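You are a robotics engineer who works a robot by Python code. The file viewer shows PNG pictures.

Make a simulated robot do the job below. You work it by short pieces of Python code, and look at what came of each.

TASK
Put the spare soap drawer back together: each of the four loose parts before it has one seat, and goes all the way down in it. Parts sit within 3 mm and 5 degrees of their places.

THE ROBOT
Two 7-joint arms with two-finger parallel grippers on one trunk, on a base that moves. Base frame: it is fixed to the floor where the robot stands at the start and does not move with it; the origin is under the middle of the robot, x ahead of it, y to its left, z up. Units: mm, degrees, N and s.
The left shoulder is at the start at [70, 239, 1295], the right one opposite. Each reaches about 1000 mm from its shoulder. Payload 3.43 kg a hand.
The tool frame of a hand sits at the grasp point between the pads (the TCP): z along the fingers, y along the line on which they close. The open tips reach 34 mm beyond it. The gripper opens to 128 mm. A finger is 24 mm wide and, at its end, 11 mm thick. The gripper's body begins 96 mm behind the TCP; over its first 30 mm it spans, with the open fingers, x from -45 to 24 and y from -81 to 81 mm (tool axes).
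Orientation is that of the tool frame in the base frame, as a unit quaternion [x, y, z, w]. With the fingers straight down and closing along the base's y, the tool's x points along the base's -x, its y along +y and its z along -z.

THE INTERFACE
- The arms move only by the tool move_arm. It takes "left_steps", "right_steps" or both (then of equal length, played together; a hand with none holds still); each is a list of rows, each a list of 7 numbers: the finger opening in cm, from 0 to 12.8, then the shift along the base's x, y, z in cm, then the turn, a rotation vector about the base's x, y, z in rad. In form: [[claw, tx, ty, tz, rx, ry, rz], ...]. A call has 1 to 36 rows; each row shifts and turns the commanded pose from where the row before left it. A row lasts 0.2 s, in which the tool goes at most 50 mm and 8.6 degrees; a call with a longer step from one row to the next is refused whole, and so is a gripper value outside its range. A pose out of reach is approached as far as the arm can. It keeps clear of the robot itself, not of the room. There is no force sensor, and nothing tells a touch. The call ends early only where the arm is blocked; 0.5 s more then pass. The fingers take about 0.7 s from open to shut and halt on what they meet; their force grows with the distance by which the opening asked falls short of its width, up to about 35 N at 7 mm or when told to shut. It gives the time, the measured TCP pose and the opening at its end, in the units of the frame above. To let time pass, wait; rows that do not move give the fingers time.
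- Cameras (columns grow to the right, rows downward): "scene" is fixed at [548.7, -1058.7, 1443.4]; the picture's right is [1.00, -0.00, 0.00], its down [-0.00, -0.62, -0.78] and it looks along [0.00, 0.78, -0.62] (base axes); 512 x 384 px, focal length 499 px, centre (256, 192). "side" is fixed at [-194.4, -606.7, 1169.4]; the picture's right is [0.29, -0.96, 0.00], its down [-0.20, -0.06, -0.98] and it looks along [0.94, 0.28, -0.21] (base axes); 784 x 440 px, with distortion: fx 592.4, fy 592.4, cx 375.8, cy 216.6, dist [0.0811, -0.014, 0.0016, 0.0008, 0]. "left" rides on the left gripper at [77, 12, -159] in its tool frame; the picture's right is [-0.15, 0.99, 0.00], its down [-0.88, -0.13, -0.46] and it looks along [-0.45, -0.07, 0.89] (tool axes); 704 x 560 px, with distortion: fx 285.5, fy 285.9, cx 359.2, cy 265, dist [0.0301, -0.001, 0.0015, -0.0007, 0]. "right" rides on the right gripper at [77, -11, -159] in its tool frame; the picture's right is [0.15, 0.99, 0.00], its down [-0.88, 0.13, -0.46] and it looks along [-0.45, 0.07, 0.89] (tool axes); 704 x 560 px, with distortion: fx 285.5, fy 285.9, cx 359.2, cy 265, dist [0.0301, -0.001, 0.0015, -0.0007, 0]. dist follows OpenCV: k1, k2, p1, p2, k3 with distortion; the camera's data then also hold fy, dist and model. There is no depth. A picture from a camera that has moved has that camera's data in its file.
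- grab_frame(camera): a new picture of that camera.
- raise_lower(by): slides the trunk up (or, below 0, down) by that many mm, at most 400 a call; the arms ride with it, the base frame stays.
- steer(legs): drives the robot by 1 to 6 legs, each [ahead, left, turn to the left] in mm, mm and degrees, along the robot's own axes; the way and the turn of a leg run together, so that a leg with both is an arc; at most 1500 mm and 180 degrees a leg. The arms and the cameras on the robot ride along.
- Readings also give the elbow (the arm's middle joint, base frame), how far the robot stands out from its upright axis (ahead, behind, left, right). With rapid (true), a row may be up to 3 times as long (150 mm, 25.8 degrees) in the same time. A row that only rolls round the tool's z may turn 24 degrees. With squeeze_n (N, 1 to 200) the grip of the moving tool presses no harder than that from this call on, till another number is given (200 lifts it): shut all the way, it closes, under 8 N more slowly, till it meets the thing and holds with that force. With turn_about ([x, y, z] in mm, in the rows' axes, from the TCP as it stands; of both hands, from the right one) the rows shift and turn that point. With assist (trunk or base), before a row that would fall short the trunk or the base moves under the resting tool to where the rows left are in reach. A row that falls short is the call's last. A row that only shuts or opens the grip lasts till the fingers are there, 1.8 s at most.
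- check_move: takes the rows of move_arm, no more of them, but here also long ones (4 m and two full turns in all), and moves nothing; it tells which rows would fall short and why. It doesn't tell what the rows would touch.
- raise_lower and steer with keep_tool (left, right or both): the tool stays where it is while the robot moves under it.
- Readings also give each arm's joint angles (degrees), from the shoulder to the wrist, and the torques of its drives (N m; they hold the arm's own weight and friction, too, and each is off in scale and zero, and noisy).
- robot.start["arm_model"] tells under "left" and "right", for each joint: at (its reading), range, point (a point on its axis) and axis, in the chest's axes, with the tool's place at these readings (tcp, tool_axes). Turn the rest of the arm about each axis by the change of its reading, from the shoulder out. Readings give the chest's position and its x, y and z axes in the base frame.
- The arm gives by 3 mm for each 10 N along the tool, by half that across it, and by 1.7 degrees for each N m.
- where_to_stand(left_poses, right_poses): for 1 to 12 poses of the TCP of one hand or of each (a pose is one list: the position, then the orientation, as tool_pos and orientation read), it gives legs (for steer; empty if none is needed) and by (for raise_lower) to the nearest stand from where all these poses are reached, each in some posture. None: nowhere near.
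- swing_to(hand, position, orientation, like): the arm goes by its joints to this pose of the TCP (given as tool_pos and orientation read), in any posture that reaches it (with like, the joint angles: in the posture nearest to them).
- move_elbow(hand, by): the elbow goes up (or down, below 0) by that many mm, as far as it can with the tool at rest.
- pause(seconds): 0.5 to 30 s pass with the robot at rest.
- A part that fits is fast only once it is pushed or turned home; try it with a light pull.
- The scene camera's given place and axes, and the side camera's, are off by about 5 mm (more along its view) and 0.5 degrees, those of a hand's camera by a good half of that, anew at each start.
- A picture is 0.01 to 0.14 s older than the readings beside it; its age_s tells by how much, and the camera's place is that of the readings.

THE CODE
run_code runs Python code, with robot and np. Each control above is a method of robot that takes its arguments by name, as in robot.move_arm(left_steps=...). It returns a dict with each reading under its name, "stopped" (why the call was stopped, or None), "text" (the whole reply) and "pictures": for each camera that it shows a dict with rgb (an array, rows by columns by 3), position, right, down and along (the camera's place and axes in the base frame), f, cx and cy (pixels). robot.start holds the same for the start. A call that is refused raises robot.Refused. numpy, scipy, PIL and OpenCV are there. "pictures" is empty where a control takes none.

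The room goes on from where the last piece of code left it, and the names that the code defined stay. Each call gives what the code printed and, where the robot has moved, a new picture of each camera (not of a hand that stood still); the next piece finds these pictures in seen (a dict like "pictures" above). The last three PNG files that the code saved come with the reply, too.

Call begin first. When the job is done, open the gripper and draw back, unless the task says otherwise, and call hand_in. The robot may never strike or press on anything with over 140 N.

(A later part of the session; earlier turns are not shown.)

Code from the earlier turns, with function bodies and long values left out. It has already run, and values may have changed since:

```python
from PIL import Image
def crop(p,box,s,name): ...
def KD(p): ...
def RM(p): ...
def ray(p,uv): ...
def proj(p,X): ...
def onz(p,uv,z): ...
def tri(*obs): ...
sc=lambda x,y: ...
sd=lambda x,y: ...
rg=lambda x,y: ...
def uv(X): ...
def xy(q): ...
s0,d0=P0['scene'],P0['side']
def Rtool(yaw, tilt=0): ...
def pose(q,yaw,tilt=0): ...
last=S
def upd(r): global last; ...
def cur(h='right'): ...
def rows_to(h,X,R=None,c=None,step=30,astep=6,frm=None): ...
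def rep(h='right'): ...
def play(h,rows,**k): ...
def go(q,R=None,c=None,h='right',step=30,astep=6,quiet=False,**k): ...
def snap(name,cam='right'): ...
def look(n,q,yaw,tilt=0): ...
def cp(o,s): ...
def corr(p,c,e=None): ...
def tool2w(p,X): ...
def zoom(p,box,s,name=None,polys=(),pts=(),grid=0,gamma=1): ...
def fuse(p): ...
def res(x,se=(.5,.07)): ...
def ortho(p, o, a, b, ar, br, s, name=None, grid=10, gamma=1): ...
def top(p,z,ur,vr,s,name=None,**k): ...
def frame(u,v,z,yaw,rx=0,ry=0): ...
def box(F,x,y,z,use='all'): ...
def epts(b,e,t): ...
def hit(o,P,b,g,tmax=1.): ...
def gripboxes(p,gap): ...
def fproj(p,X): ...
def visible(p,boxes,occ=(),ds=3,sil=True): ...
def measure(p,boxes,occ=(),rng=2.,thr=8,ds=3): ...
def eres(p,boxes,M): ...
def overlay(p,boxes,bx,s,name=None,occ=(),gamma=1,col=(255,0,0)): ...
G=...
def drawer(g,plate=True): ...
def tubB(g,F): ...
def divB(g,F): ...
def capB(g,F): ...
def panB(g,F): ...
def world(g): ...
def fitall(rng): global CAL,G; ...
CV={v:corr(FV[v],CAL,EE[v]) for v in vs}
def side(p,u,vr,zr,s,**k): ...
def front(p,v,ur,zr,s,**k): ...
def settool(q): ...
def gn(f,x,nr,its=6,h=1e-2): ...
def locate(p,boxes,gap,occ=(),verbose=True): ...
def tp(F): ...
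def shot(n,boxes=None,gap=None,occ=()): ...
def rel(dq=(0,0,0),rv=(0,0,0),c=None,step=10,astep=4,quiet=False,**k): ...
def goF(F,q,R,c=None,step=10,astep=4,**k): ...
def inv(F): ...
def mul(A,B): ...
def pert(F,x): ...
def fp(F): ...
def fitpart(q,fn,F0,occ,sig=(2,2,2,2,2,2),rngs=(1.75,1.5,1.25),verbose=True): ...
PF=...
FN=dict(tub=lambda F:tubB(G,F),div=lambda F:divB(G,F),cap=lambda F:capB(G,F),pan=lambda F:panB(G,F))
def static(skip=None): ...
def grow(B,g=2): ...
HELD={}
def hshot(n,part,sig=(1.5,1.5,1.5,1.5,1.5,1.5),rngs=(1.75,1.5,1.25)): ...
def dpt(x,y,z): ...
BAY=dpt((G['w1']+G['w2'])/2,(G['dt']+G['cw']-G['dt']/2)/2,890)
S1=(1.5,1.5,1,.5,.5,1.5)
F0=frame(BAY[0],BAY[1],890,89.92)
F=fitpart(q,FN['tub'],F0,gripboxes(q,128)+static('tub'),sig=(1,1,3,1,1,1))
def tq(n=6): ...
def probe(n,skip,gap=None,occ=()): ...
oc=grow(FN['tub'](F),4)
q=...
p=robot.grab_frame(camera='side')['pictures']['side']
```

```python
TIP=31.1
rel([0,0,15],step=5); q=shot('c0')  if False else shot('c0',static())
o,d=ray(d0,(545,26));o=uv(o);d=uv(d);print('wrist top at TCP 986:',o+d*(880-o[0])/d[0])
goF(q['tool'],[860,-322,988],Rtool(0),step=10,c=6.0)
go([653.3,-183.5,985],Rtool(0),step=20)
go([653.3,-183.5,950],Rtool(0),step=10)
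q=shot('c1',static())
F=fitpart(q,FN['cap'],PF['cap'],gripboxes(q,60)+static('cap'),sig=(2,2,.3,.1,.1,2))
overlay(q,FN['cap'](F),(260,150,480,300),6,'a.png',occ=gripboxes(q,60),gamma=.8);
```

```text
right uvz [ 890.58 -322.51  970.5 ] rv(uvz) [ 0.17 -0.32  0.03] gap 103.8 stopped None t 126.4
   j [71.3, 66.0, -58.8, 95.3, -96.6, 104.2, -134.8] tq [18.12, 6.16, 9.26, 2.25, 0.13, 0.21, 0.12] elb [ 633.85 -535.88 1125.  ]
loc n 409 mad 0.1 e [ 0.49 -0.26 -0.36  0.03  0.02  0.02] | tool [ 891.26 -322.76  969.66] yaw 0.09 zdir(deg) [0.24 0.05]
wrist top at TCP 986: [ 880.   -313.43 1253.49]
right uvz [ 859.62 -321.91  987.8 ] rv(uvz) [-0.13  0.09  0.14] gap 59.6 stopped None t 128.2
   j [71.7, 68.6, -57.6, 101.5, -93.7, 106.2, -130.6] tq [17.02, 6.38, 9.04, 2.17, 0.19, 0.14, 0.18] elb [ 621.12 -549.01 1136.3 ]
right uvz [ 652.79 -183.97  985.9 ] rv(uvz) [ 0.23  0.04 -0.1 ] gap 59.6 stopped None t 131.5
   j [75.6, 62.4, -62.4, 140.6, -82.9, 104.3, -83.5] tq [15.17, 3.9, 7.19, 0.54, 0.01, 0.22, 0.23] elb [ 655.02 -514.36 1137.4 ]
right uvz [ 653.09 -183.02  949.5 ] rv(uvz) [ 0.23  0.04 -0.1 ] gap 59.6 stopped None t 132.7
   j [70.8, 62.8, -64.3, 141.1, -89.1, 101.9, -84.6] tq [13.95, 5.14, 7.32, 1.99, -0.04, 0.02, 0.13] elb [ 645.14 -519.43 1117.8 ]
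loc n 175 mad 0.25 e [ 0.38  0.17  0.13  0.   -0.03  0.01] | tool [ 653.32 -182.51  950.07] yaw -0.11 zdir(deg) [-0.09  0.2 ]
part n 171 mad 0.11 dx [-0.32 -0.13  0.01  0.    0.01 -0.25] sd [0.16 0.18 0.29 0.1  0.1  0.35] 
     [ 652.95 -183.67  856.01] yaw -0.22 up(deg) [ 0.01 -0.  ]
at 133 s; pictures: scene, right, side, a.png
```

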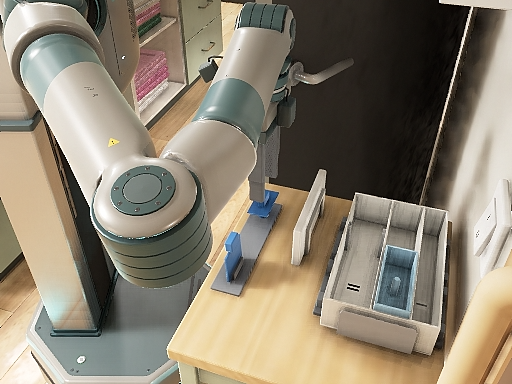

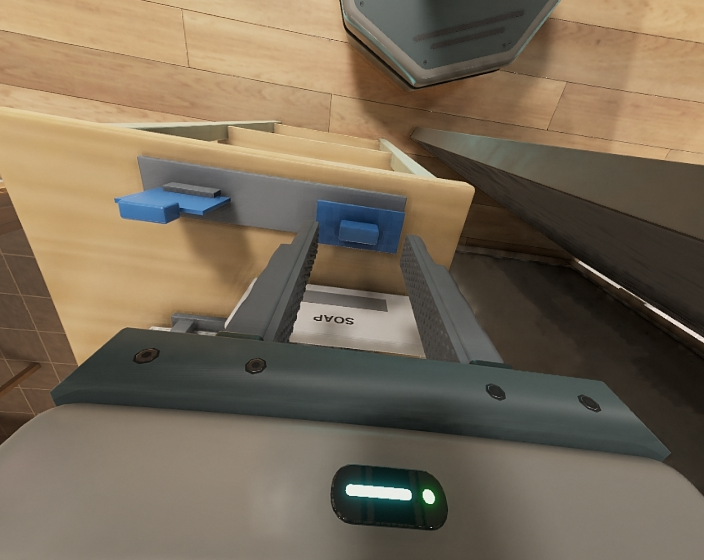

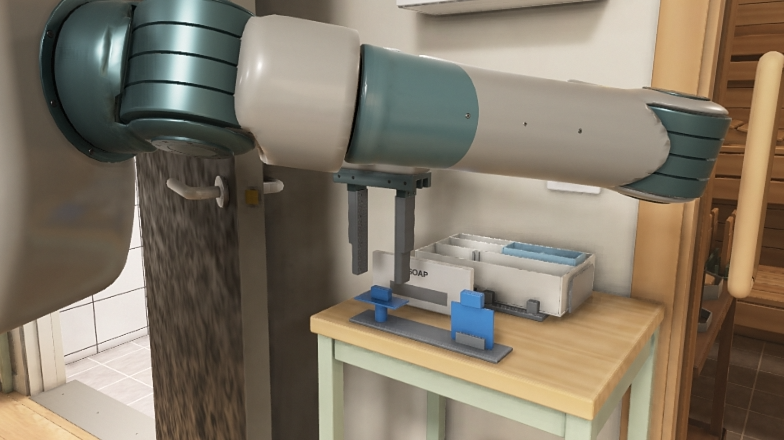

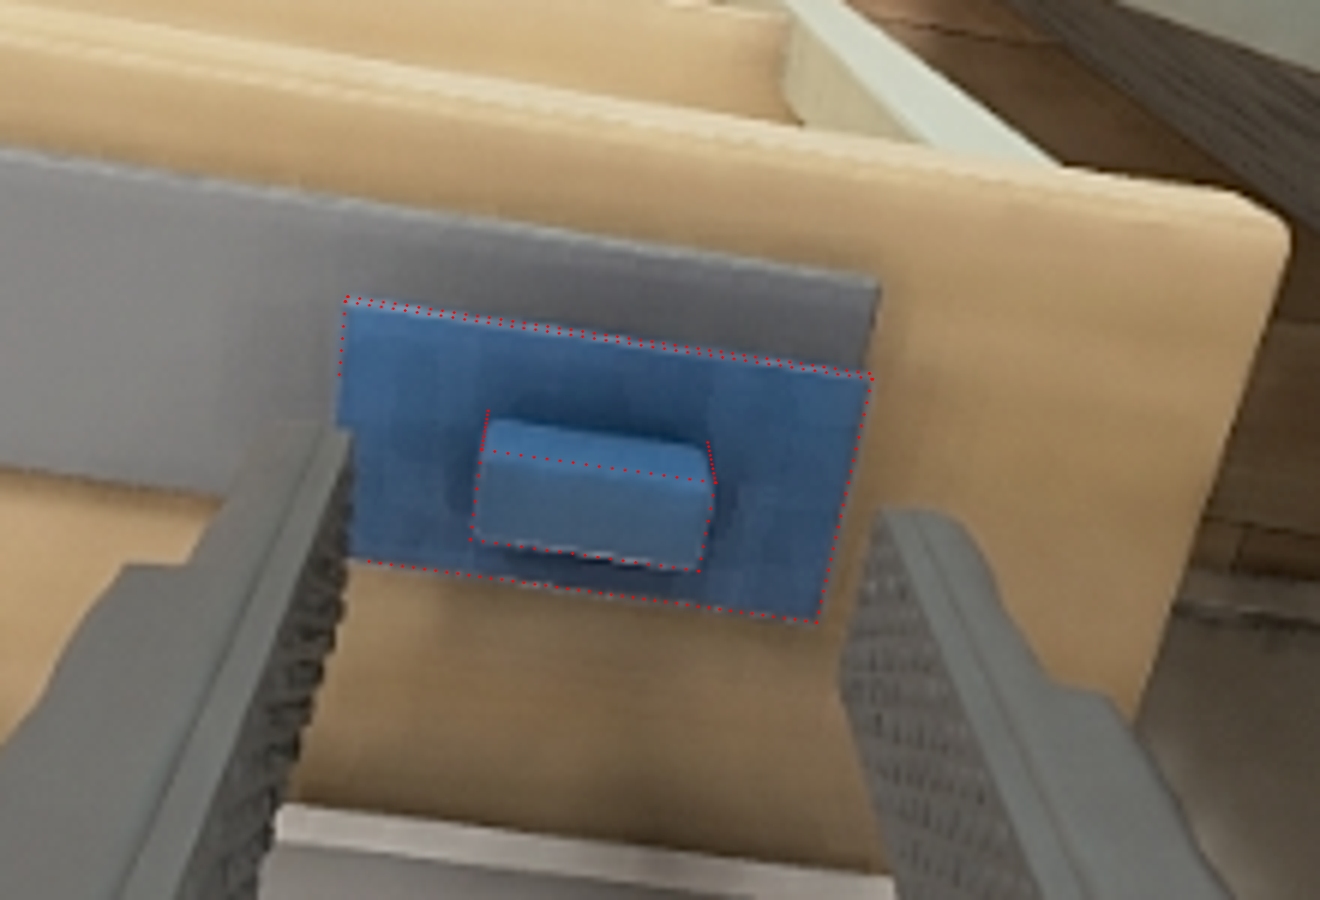

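```python
print('door',uv(onz(q,(413,135),10)),uv(onz(q,(575,258),10)))
PF['cap']=F
goF(q['tool'],[653.2,-183.7,920.5],Rtool(0),c=4.5,step=5)
q=shot('c2',static())
F=fitpart(q,FN['cap'],PF['cap'],gripboxes(q,45)+static('cap'),sig=(2,2,.3,.1,.1,2))
HELD['cap']=mul(inv(q['tool']),F);print(HELD['cap'][0])
rel(c=0)
q,F=hshot('c3','cap',S1)
rel([0,0,10],step=2.5)
q,F=hshot('c4','cap',S1)
overlay(q,FN['cap'](F),(260,150,480,300),6,'a.png',occ=gripboxes(q,30),gamma=.8);
p=robot.grab_frame(camera='side')['pictures']['side'];crop(p,(330,240,450,340),8,'b.png')
```

```text
door [598.2    3.76  10.  ] [965.45 787.62  10.  ]
right uvz [ 652.85 -184.16  920.  ] rv(uvz) [-0.21 -0.15  0.03] gap 44.8 stopped None t 134.8
   j [67.0, 62.9, -66.2, 141.0, -94.3, 100.2, -85.5] tq [13.95, 6.04, 6.76, 2.18, -0.06, -0.05, 0.15] elb [ 641.44 -515.73 1102.5 ]
loc n 146 mad 0.3 e [ 0.66  0.27 -0.06 -0.02 -0.01  0.02] | tool [ 653.35 -183.88  920.27] yaw 0.00 zdir(deg) [ 0.11 -0.2 ]
part n 133 mad 0.2 dx [-0.22 -0.11 -0.02  0.    0.02  0.06] sd [0.15 0.18 0.28 0.1  0.1  0.31] 
     [ 652.73 -183.77  855.99] yaw -0.16 up(deg) [ 0.03 -0.  ]
[ 0.73  0.33 64.28]
right uvz [ 652.76 -184.19  920.  ] rv(uvz) [-0.23 -0.04  0.03] gap 28.9 stopped None t 135.8
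   j [67.0, 62.9, -66.2, 140.9, -94.3, 100.2, -85.5] tq [13.64, 5.82, 7.34, 1.93, 0.11, 0.01, 0.12] elb [ 641.44 -515.73 1102.5 ]
loc n 81 mad 0.19 e [ 0.29  0.32 -0.15 -0.01 -0.   -0.03] | tool [ 652.87 -183.93  920.31] yaw 0.05 zdir(deg) [ 0.03 -0.21]
part n 96 mad 0.12 dx [-0.01  0.16  0.25 -0.01  0.23  0.11] sd [0.36 0.36 0.65 0.49 0.42 0.38] 
     [ 652.15 -183.68  856.27] yaw -0.01 up(deg) [0.34 0.02]
    in tool [ 0.74  0.49 64.03]
right uvz [ 653.04 -183.78  929.1 ] rv(uvz) [-0.23 -0.04  0.03] gap 28.9 stopped None t 137.5
   j [68.1, 62.9, -65.4, 141.1, -92.6, 100.9, -85.2] tq [14.84, 5.2, 7.29, 1.58, 0.12, 0.22, 0.23] elb [ 643.06 -513.38 1104.4 ]
loc n 98 mad 0.2 e [ 0.35  0.    0.29  0.03  0.   -0.03] | tool [ 653.12 -183.91  930.04] yaw -0.01 zdir(deg) [-0.   -0.29]
part n 97 mad 0.27 dx [ 0.2   0.22 -0.26 -0.01  0.19  1.02] sd [0.37 0.33 0.63 0.49 0.42 0.43] 
     [ 652.58 -183.53  865.74] yaw 0.96 up(deg) [0.56 0.11]
    in tool [ 0.54  0.71 64.29]
at 138 s; pictures: scene, right, side, a.png, b.png
```

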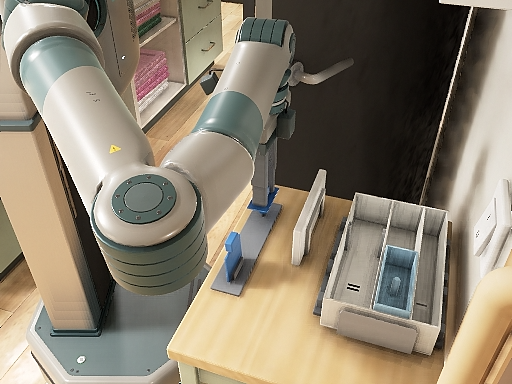

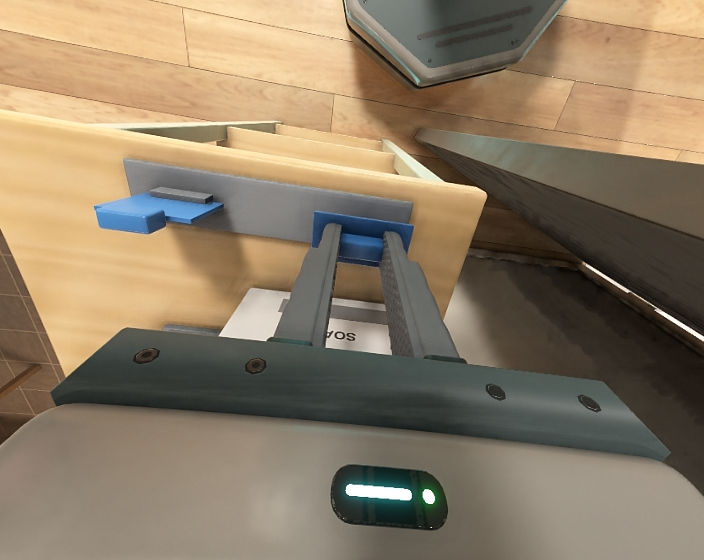

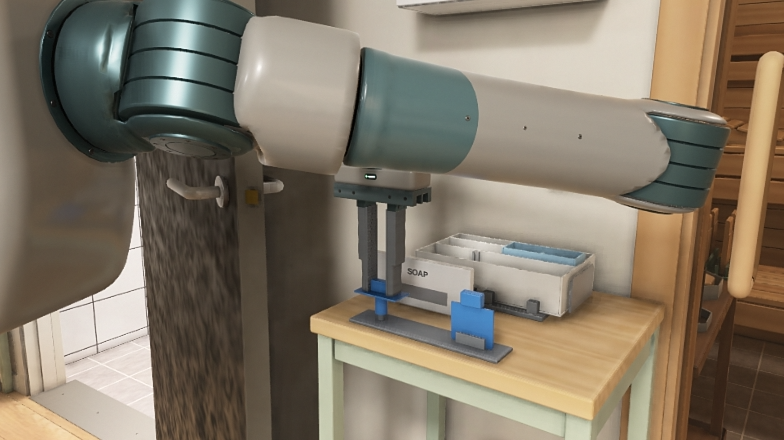

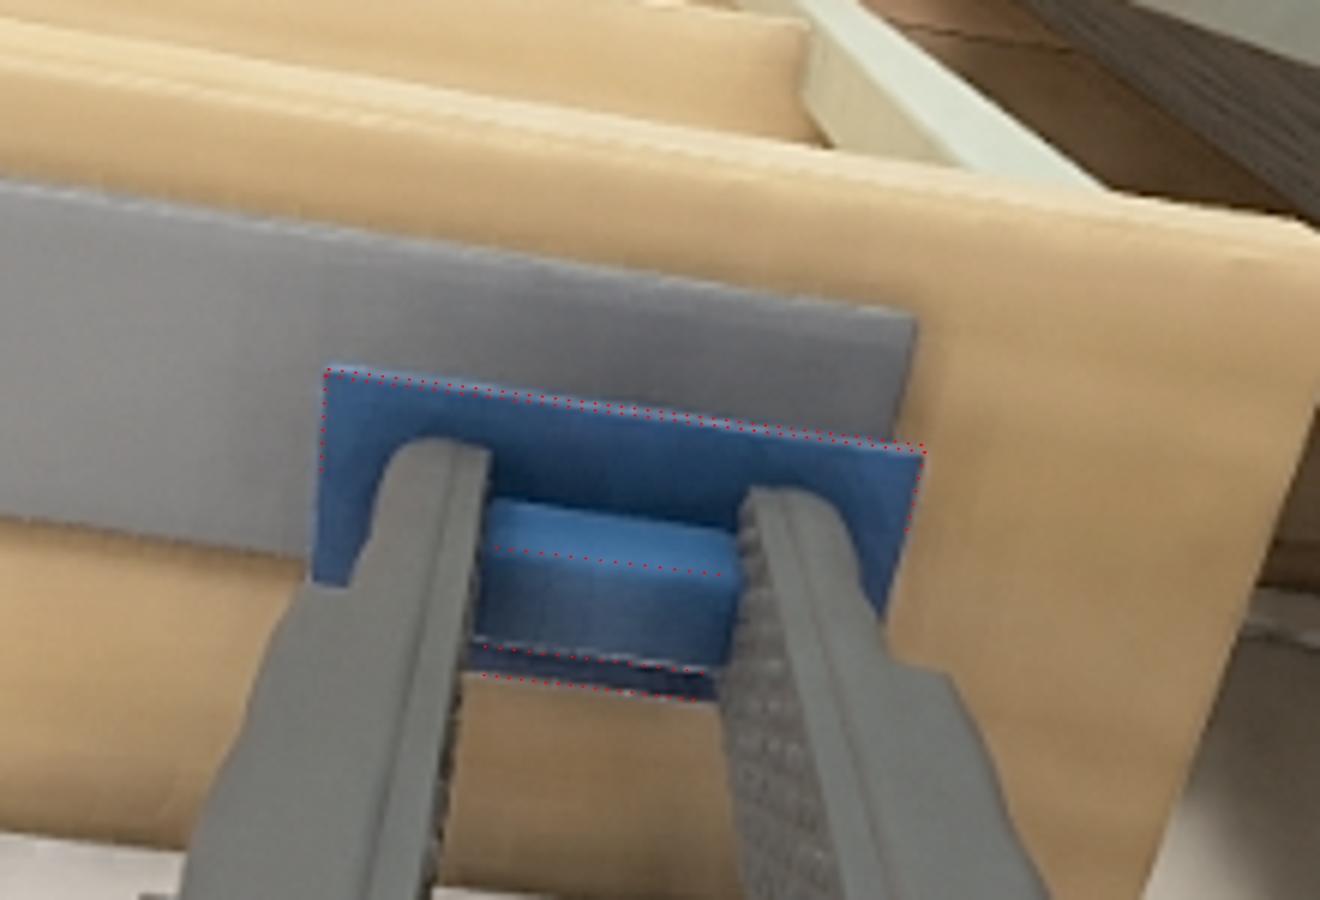

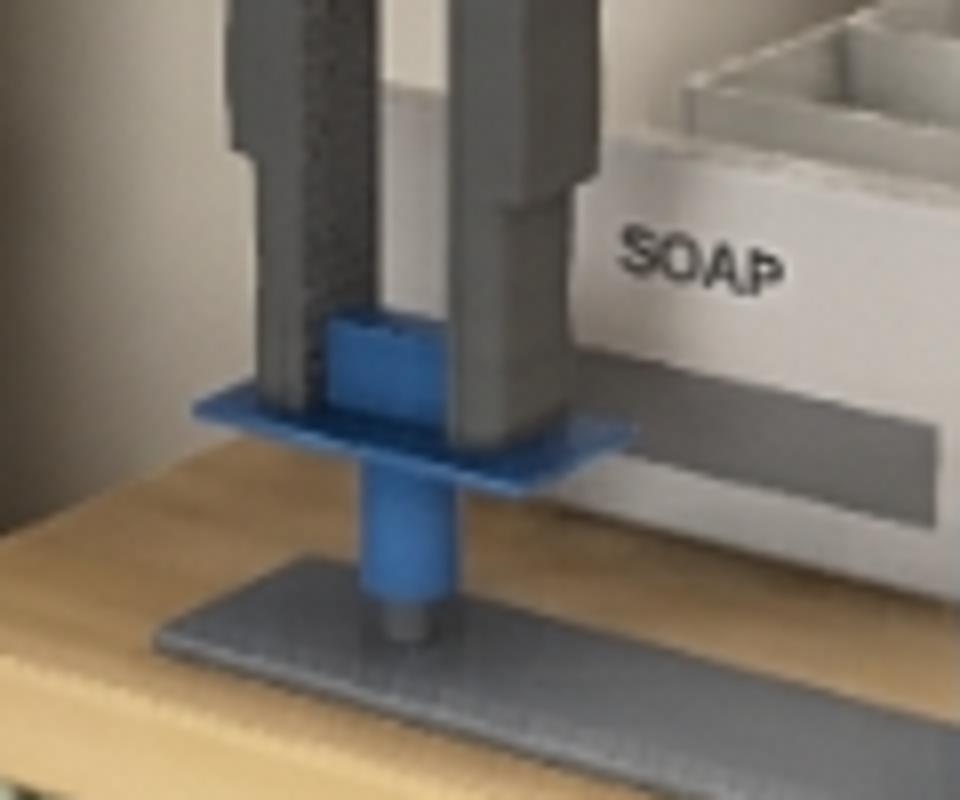

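```python
HELD['cap']=(np.array([0.6,0.4,64.2]),inv(CV['c3']['tool'])[1]@frame(0,0,0,0)[1])
def capB(g,F):
    return [box(F,(-g['cW']/2,g['cW']/2),(-g['cL']/2,g['cL']/2),(g['cz']-858.5,g['cz']-856)),box(F,(-g['ctw']/2,g['ctw']/2),(-g['ctl']/2,g['ctl']/2),(g['cz']-856,g['cT']-856),None),box(F,(-8,8),(-8,8),(0,g['cz']-858),None)]
S2=(.7,.7,.5,.2,.2,.7)
rel([0,0,35],step=4)
q,F=hshot('c5','cap',S2)
assert last['right_finger_gap']>27
goF(q['tool'],[690,-240,1002],Rtool(0),step=8)
q,F=hshot('c6','cap',S2)
assert last['right_finger_gap']>27
goF(q['tool'],[800,-322,1000],Rtool(0),step=10)
assert last['right_finger_gap']>27
go([891.6,-322.8,998],Rtool(0),step=8)
q,F=hshot('c7','cap',S2)
overlay(q,FN['cap'](F)+FN['tub'](PF['tub']),(260,150,480,300),6,'a.png',occ=gripboxes(q,30),gamma=.8);
p=robot.grab_frame(camera='side')['pictures']['side'];crop(p,(480,190,620,290),8,'b.png')
```

```text
right uvz [ 651.97 -184.99  963.9 ] rv(uvz) [-0.23 -0.04  0.03] gap 28.9 stopped None t 141.0
   j [72.1, 62.3, -62.8, 141.1, -86.6, 103.7, -83.8] tq [14.18, 4.68, 7.07, 0.51, 0.13, 0.1, 0.24] elb [ 653.   -514.31 1122.8 ]
loc n 110 mad 0.15 e [ 0.46  0.23  0.05 -0.    0.02 -0.03] | tool [ 652.19 -183.87  965.18] yaw -0.02 zdir(deg) [ 0.02 -0.27]
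part n 74 mad 0.17 dx [ 1.02  0.08  0.09  0.    0.08 -0.1 ] sd [0.21 0.22 0.44 0.2  0.2  0.3 ] 
     [ 652.64 -183.7   901.07] yaw -0.16 up(deg) [0.09 0.06]
    in tool [-0.42  0.48 64.11]
right uvz [ 690.88 -240.9  1001.8 ] rv(uvz) [-0.23 -0.04  0.03] gap 28.9 stopped None t 144.1
   j [72.1, 70.6, -58.1, 134.6, -83.8, 105.0, -97.9] tq [13.35, 4.68, 7.93, 0.54, 0.0, 0.24, 0.16] elb [ 609.74 -556.82 1150.4 ]
loc n 208 mad 0.14 e [ 0.43 -0.16  0.19  0.01  0.01 -0.03] | tool [ 691.36 -239.87 1001.98] yaw -0.03 zdir(deg) [ 0.02 -0.3 ]
part n 78 mad 0.18 dx [-0.22 -0.06 -0.19  0.01  0.03 -0.1 ] sd [0.21 0.22 0.44 0.2  0.2  0.31] 
     [ 691.58 -239.78  937.68] yaw -0.27 up(deg) [0.12 0.07]
    in tool [-0.2   0.42 64.3 ]
right uvz [ 799.93 -324.17  999.  ] rv(uvz) [-0.08 -0.24 -0.1 ] gap 28.9 stopped None t 147.9
   j [69.9, 74.7, -56.2, 113.6, -89.5, 104.9, -123.7] tq [13.54, 7.7, 9.18, 2.11, -0.05, 0.04, 0.1] elb [ 585.36 -576.68 1147.1 ]
right uvz [ 891.94 -322.47  998.5 ] rv(uvz) [ 0.58 -0.02  0.01] gap 28.9 stopped None t 150.8
   j [73.0, 65.5, -57.0, 94.6, -95.7, 107.3, -134.7] tq [18.07, 6.28, 9.03, 2.79, -0.08, 0.09, 0.14] elb [ 636.25 -531.14 1137.  ]
loc n 449 mad 0.1 e [-0.11 -0.42 -0.25  0.02 -0.02  0.02] | tool [ 891.72 -322.9   998.33] yaw -0.02 zdir(deg) [0.12 0.55]
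part n 79 mad 0.11 dx [-0.66 -0.18 -0.04  0.01 -0.01  0.17] sd [0.21 0.25 0.43 0.2  0.19 0.29] 
     [ 891.39 -322.05  934.  ] yaw -0.09 up(deg) [ 0.02 -0.78]
    in tool [ 0.46  0.24 64.34]
at 151 s; pictures: scene, right, side, a.png, b.png
```

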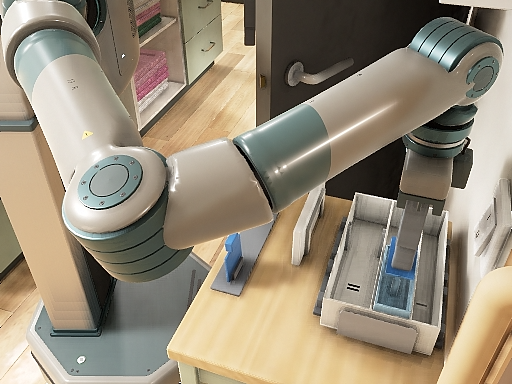

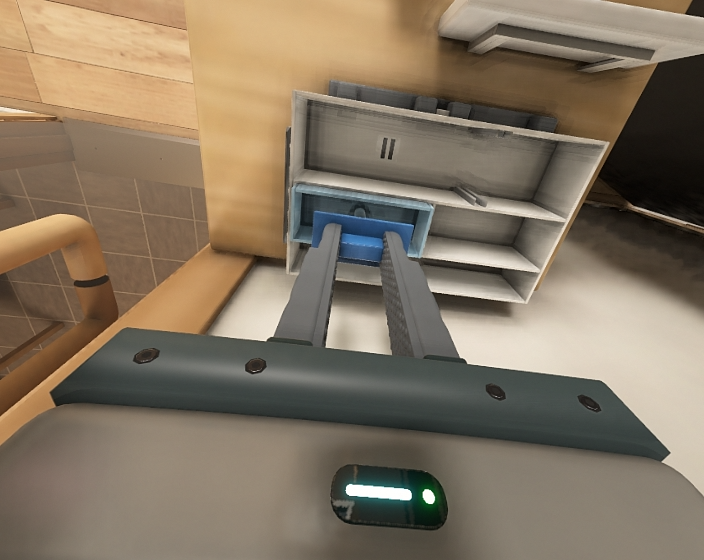

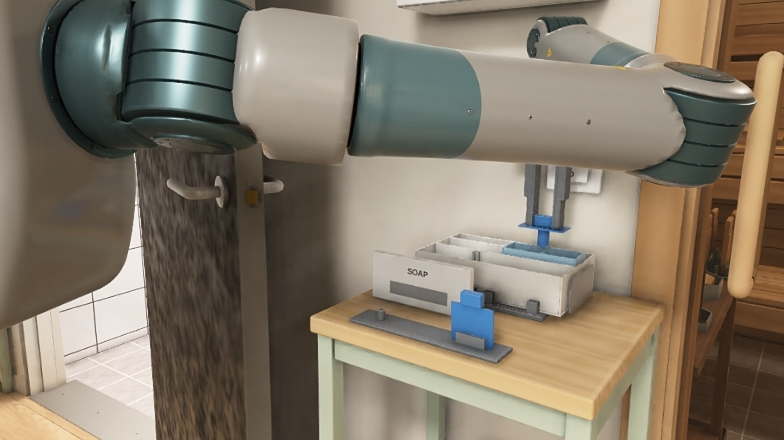

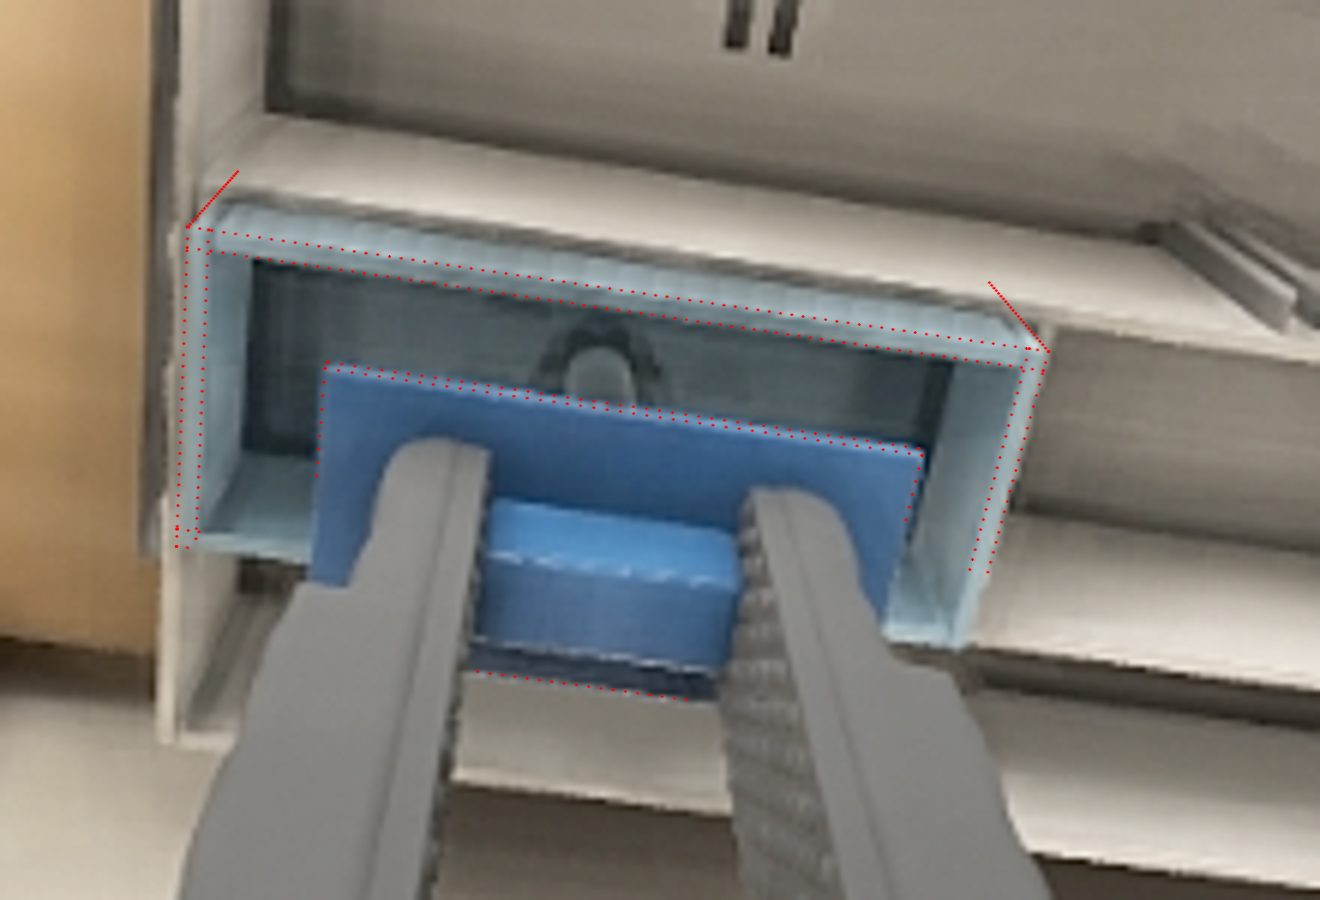

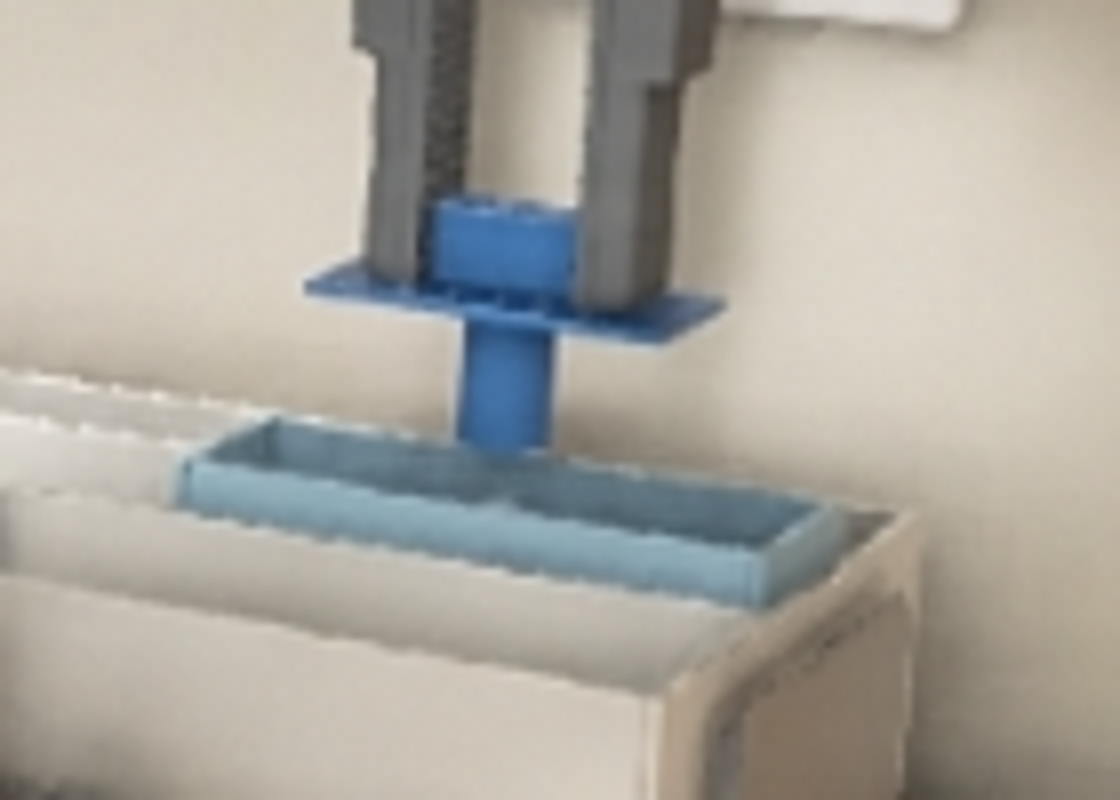

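```python
POST=np.array([891.05,-322.45])
goF(q['tool'],[891.35,-322.85,991],Rtool(0),step=3)
q,F=hshot('c8','cap',S2)
e=np.array([891.35,-322.85])-uv(q['tool'][0])[:2];print(e)
rel([e[0]*.8,e[1]*.8,-2],step=2)
q=probe('c9','cap',occ=lambda q:grow(FN['cap'](mul(q['tool'],HELD['cap']))))
rel([0,0,-7],step=1.5)
q,F=hshot('c10','cap',S2);print(tq(3))
p=robot.grab_frame(camera='side')['pictures']['side'];crop(p,(480,190,620,290),8,'b.png')
```

```text
right uvz [ 892.32 -322.66  992.2 ] rv(uvz) [-0.04  0.23  0.37] gap 28.9 stopped None t 152.3
   j [72.5, 65.2, -57.4, 94.4, -96.2, 107.1, -135.2] tq [17.86, 6.45, 9.02, 2.75, 0.01, -0.02, 0.14] elb [ 635.7  -530.17 1135.9 ]
loc n 438 mad 0.11 e [-0.03 -0.31 -0.07 -0.01  0.03 -0.02] | tool [ 892.06 -322.36  992.07] yaw 0.36 zdir(deg) [-0.24 -0.02]
part n 79 mad 0.12 dx [-0.04 -0.03  0.05  0.01  0.03  0.02] sd [0.21 0.26 0.44 0.2  0.19 0.29] 
     [ 891.29 -322.17  927.78] yaw 0.31 up(deg) [ 0.4  -0.22]
    in tool [ 0.5   0.21 64.29]
[-0.71 -0.49]
right uvz [ 891.31 -322.16  989.7 ] rv(uvz) [-0.13  0.09  0.37] gap 28.9 stopped None t 154.5
   j [72.2, 65.3, -57.4, 94.7, -96.2, 106.8, -135.0] tq [18.52, 5.92, 9.39, 2.85, 0.07, 0.26, 0.24] elb [ 635.7  -530.17 1135.9 ]
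c9 tool [ 891.01 -321.72  990.06] yaw 0.37 zdir(deg) [-0.22  0.02] read z 989.9 tq [18.19  5.96  9.32  2.41  0.06  0.12  0.21]
right uvz [ 890.29 -321.03  983.7 ] rv(uvz) [-0.02  0.11  0.48] gap 28.9 stopped None t 157.9
   j [71.6, 65.4, -57.5, 94.9, -96.4, 106.1, -135.0] tq [17.48, 5.96, 9.07, 2.56, 0.0, 0.04, 0.19] elb [ 634.53 -529.2  1131.3 ]
loc n 426 mad 0.13 e [ 0.52 -0.67 -0.37  0.04 -0.    0.09] | tool [ 890.72 -321.53  983.35] yaw 0.39 zdir(deg) [-0.16 -0.03]
part n 79 mad 0.13 dx [-0.04  0.02  0.03  0.    0.03  0.  ] sd [0.21 0.27 0.44 0.2  0.19 0.29] 
     [ 890.   -321.34  919.09] yaw 0.34 up(deg) [ 0.35 -0.21]
    in tool [ 0.55  0.23 64.26]
[18.29  6.26  8.99  2.36  0.08  0.13  0.18]
at 160 s; pictures: scene, right, side, b.png
```

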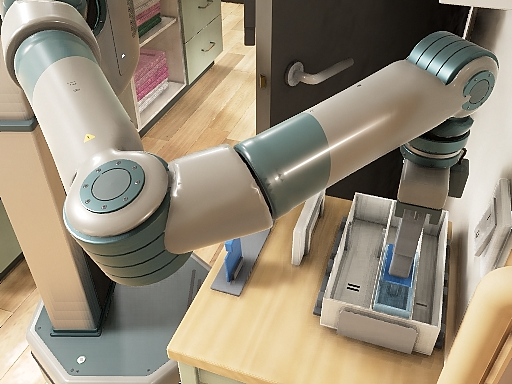

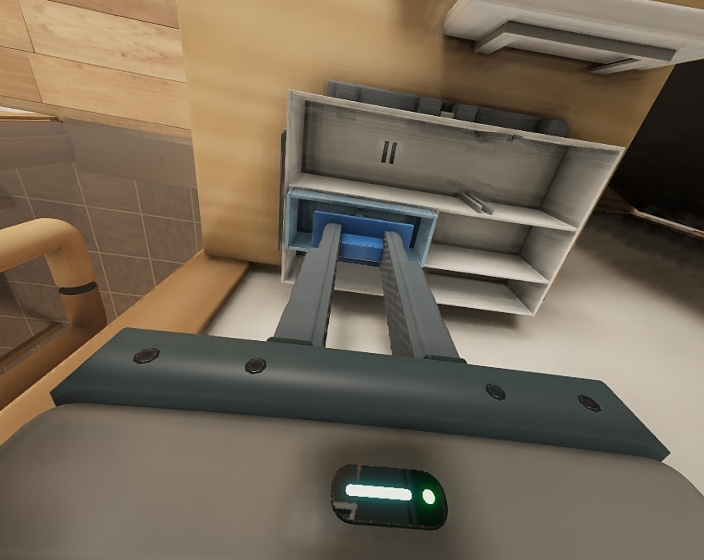

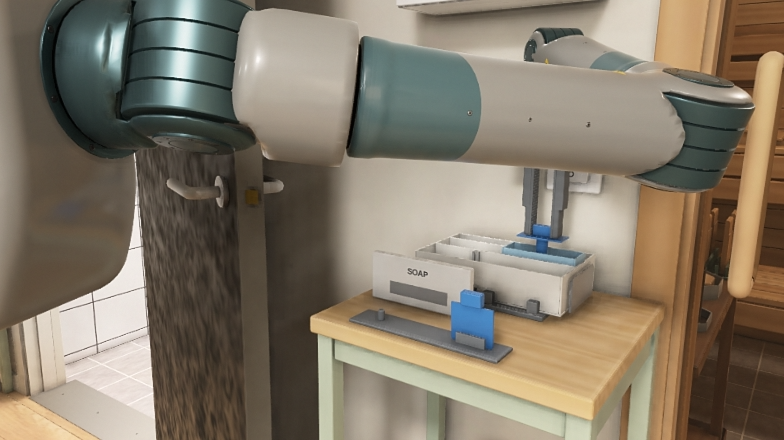

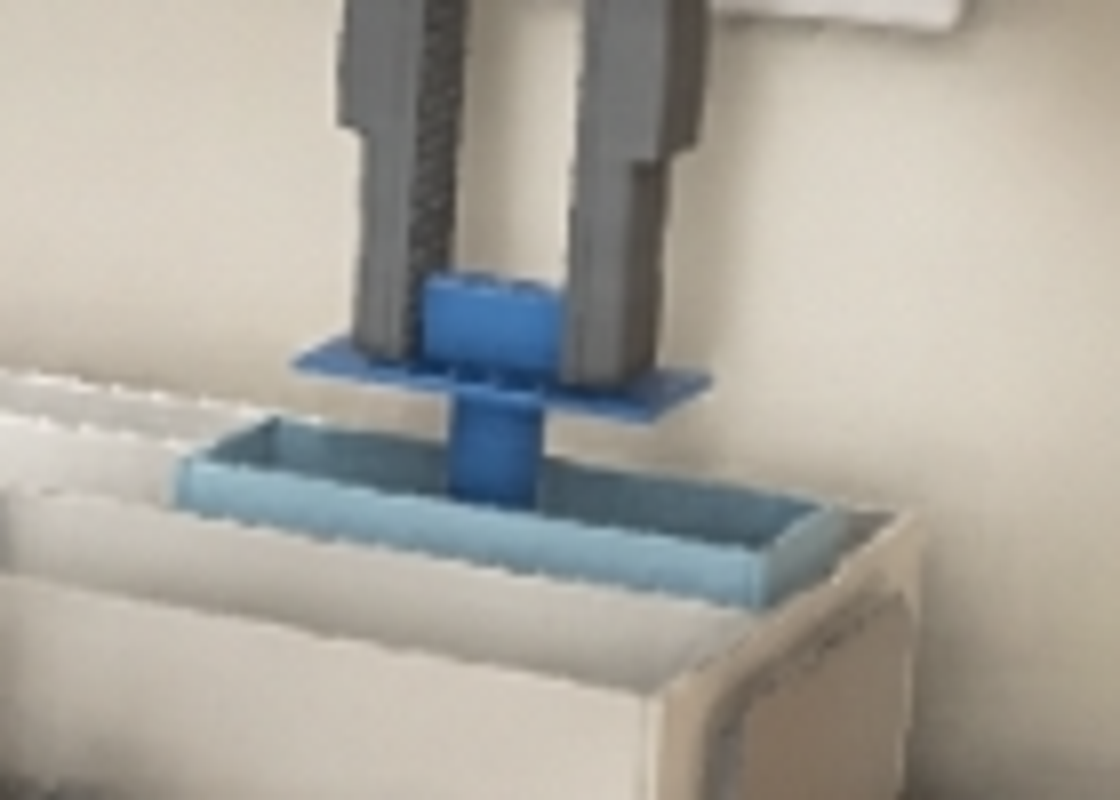

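```python
oc=lambda q:grow(FN['cap'](mul(q['tool'],HELD['cap'])))
rel([0.8,-1.0,-2],[0,-.1,-.35],step=2)
rel([0,0,-10],step=2)
q=probe('c11','cap',occ=oc)
e=np.array([891.45,-322.75])-uv(q['tool'][0])[:2];print(e)
rel([e[0]*.6,e[1]*.6,-8],step=2)
q=probe('c12','cap',occ=oc)
for i in range(5):
    rel([0,0,-2],quiet=True);q=probe('c%d'%(13+i),'cap',occ=oc)
    if last['right_joint torques'][0]<14.5: break
q,F=hshot('c19','cap',S2)
overlay(q,FN['cap'](F)+FN['tub'](PF['tub']),(260,150,480,300),6,'a.png',occ=gripboxes(q,30),gamma=.8);
p=robot.grab_frame(camera='side')['pictures']['side'];crop(p,(480,190,620,290),8,'b.png')
```

```text
right uvz [ 890.43 -322.99  982.1 ] rv(uvz) [0.06 0.36 0.01] gap 28.9 stopped None t 160.6
   j [71.4, 65.5, -57.6, 94.7, -96.5, 105.9, -134.8] tq [17.34, 6.84, 9.62, 2.29, 0.12, 0.09, 0.2] elb [ 637.29 -530.79 1134.4 ]
right uvz [ 891.5  -322.73  972.2 ] rv(uvz) [ 0.06  0.36 -0.1 ] gap 28.9 stopped None t 162.0
   j [70.4, 65.6, -57.8, 94.7, -96.9, 104.7, -134.9] tq [17.48, 7.46, 9.77, 2.7, -0.03, 0.08, 0.19] elb [ 635.65 -527.54 1129.3 ]
c11 tool [ 891.72 -322.78  971.16] yaw -0.11 zdir(deg) [-0.3   0.01] read z 972.0 tq [18.16  6.69  9.32  2.44  0.06  0.14  0.22]
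[-0.27  0.03]
right uvz [ 891.33 -324.37  963.8 ] rv(uvz) [ 0.06  0.36 -0.1 ] gap 28.9 stopped None t 165.5
   j [69.6, 65.7, -58.0, 94.9, -97.2, 103.8, -135.0] tq [18.07, 7.11, 8.91, 2.91, -0.01, 0.04, 0.23] elb [ 635.21 -534.88 1124.8 ]
c12 tool [ 891.43 -322.97  963.02] yaw -0.13 zdir(deg) [-0.29 -0.02] read z 963.6 tq [17.97  6.91  9.46  2.69  0.04  0.14  0.19]
c13 tool [ 891.44 -322.68  961.3 ] yaw -0.11 zdir(deg) [-0.27 -0.04] read z 960.9 tq [18.29  7.08  9.35  2.63  0.02  0.12  0.17]
c14 tool [ 891.5  -322.42  958.68] yaw -0.10 zdir(deg) [-0.31 -0.03] read z 959.0 tq [17.84  7.32  9.34  2.5   0.04  0.12  0.18]
c15 tool [ 891.63 -322.8   958.14] yaw -0.12 zdir(deg) [-0.27 -0.05] read z 958.0 tq [16.48  6.48  8.14  2.41  0.1   0.12  0.18]
c16 tool [ 891.57 -322.4   958.21] yaw -0.14 zdir(deg) [-0.23 -0.1 ] read z 957.9 tq [14.44  6.08  6.86  2.52  0.15  0.04  0.19]
loc n 416 mad 0.15 e [-0.52  0.11 -0.41  0.08  0.04  0.03] | tool [ 891.56 -322.39  958.17] yaw -0.14 zdir(deg) [-0.22 -0.08]
part n 35 mad 0.19 dx [-0.27  0.24  0.14 -0.01 -0.01  0.14] sd [0.31 0.32 0.46 0.2  0.2  0.59] 
     [ 890.49 -322.01  894.06] yaw -0.05 up(deg) [ 0.4  -0.15]
    in tool [ 0.82  0.47 64.12]
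at 179 s; pictures: scene, right, side, a.png, b.png
```

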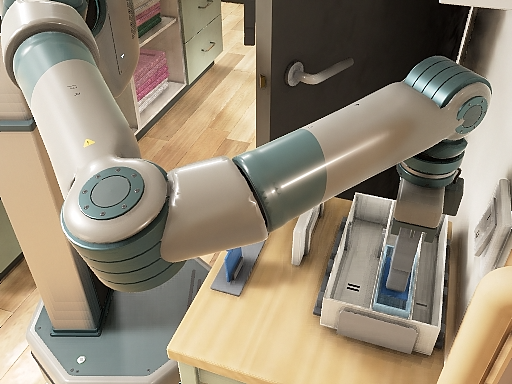

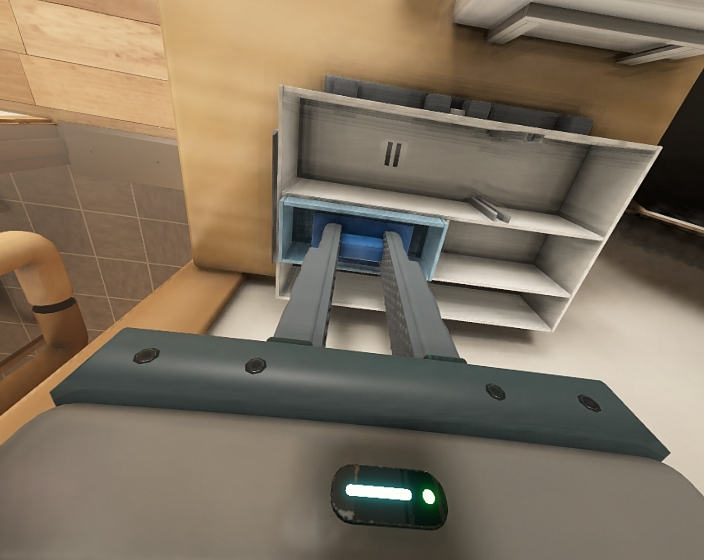

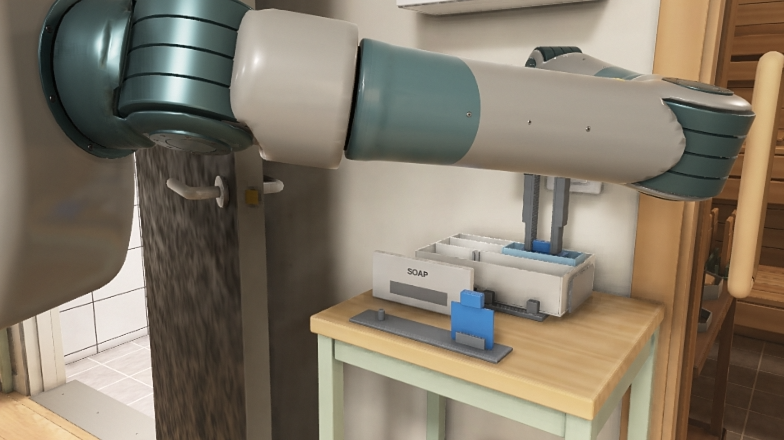

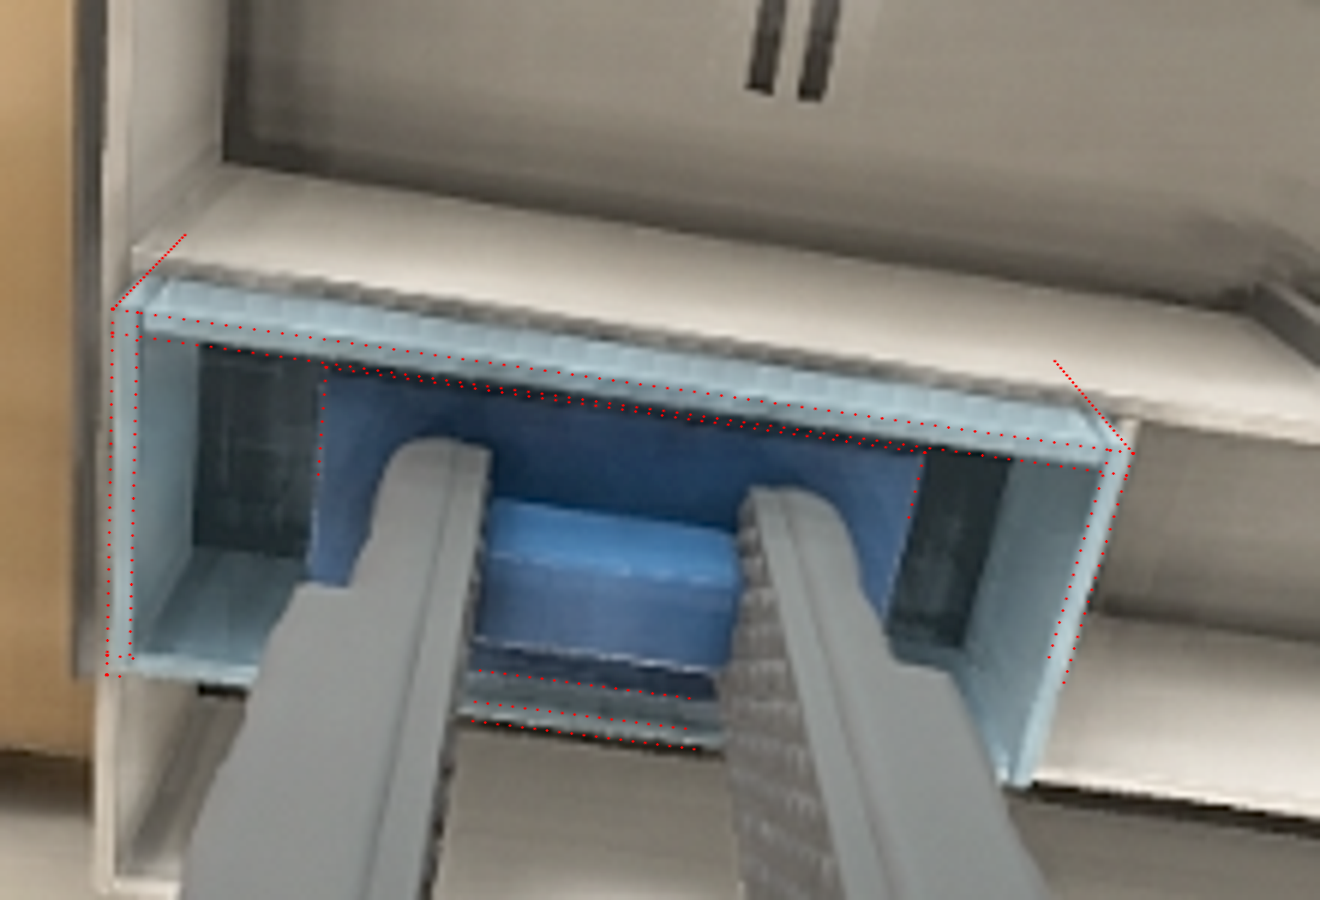

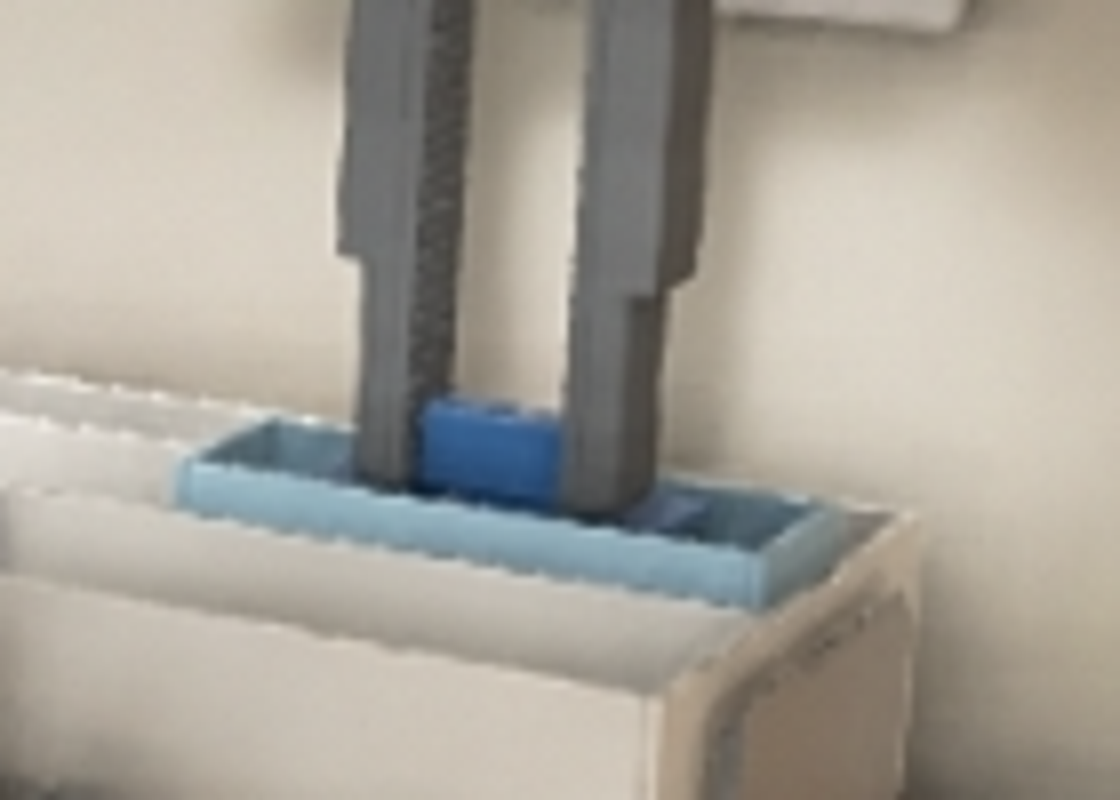

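```python
rel([0,0,2.5],quiet=True); rel(c=4.4)
rel([0,0,30],step=5)
PF['cap']=frame(891,-322.3,894.1,0)
q=shot('c20',static())
F=fitpart(q,FN['cap'],PF['cap'],gripboxes(q,44)+static('cap'),sig=(1,1,1,.5,.5,2));PF['cap']=F
overlay(q,FN['cap'](F)+FN['tub'](PF['tub']),(260,150,480,300),6,'a.png',occ=gripboxes(q,44),gamma=.8);
goF(q['tool'],[830,-322,992],Rtool(0),step=10)
go([740,-330,1000],Rtool(-40),step=20)
go([650,-323.7,985],Rtool(-90),step=20,c=3.5)
q=shot('d1',static())
F=fitpart(q,FN['div'],PF['div'],gripboxes(q,35)+static('div'),sig=(2,2,.3,.5,.5,2))
overlay(q,FN['div'](F),(280,120,440,290),6,'b.png',occ=gripboxes(q,35),gamma=.8);
Image.fromarray(np.hstack([side(CV[v],651.5,(-360,-288),(850,935),8) for v in('a5','a6','b6')])).save('c.png')
```

```text
right uvz [ 891.78 -322.31  957.3 ] rv(uvz) [-0.28  0.3  -0.1 ] gap 43.9 stopped None t 179.6
   j [69.2, 65.6, -58.3, 95.0, -97.8, 103.5, -134.8] tq [18.34, 6.28, 8.57, 3.1, 0.05, 0.2, 0.23] elb [ 633.29 -533.   1123.7 ]
right uvz [ 891.59 -322.38  988.3 ] rv(uvz) [-0.28  0.3  -0.1 ] gap 44.0 stopped None t 181.4
   j [72.0, 65.2, -57.3, 94.8, -96.6, 107.0, -134.5] tq [18.32, 5.7, 9.05, 2.48, 0.11, 0.2, 0.24] elb [ 638.78 -526.79 1133.3 ]
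loc n 443 mad 0.12 e [-0.23 -0.23 -0.31  0.04 -0.03 -0.03] | tool [ 891.18 -322.53  988.06] yaw -0.09 zdir(deg) [-0.26 -0.4 ]
part n 34 mad 0.14 dx [-0.35  0.39  0.36 -0.03 -0.01  0.01] sd [0.56 0.45 0.85 0.49 0.49 1.45] 
     [ 890.65 -321.91  894.46] yaw 0.01 up(deg) [-0.01  0.03]
right uvz [ 830.87 -321.92  992.2 ] rv(uvz) [ 0.08 -0.45 -0.1 ] gap 44.0 stopped None t 183.7
   j [69.2, 71.6, -55.7, 107.8, -92.2, 105.3, -127.0] tq [14.82, 7.65, 9.44, 2.33, 0.15, 0.08, 0.24] elb [ 604.88 -563.02 1138.5 ]
right uvz [ 739.35 -329.69  999.6 ] rv(uvz) [  0.31   0.29 -39.82] gap 44.0 stopped None t 185.6
   j [66.3, 81.1, -53.5, 123.9, -85.5, 102.4, -79.0] tq [11.71, 8.06, 8.62, 0.45, 0.12, 0.11, 0.19] elb [ 547.06 -603.43 1162.5 ]
right uvz [ 649.47 -324.63  984.7 ] rv(uvz) [ -0.02   0.13 -90.38] gap 34.9 stopped None t 188.0
   j [62.8, 88.7, -53.4, 139.8, -83.3, 96.4, -19.5] tq [7.5, 9.2, 7.59, 0.56, 0.12, 0.1, 0.25] elb [ 505.73 -627.2  1180.9 ]
loc n 510 mad 0.19 e [ 0.02  0.17  0.38  0.01 -0.03  0.03] | tool [ 649.31 -324.12  986.  ] yaw -90.18 zdir(deg) [-0.11  0.05]
part n 108 mad 0.45 dx [-0.   -0.58 -0.   -0.03  0.27  0.62] sd [0.36 0.66 0.3  0.48 0.37 0.39] 
     [ 649.97 -324.31  856.81] yaw 0.60 up(deg) [0.27 0.03]
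at 188 s; pictures: scene, right, side, a.png, b.png, c.png
```

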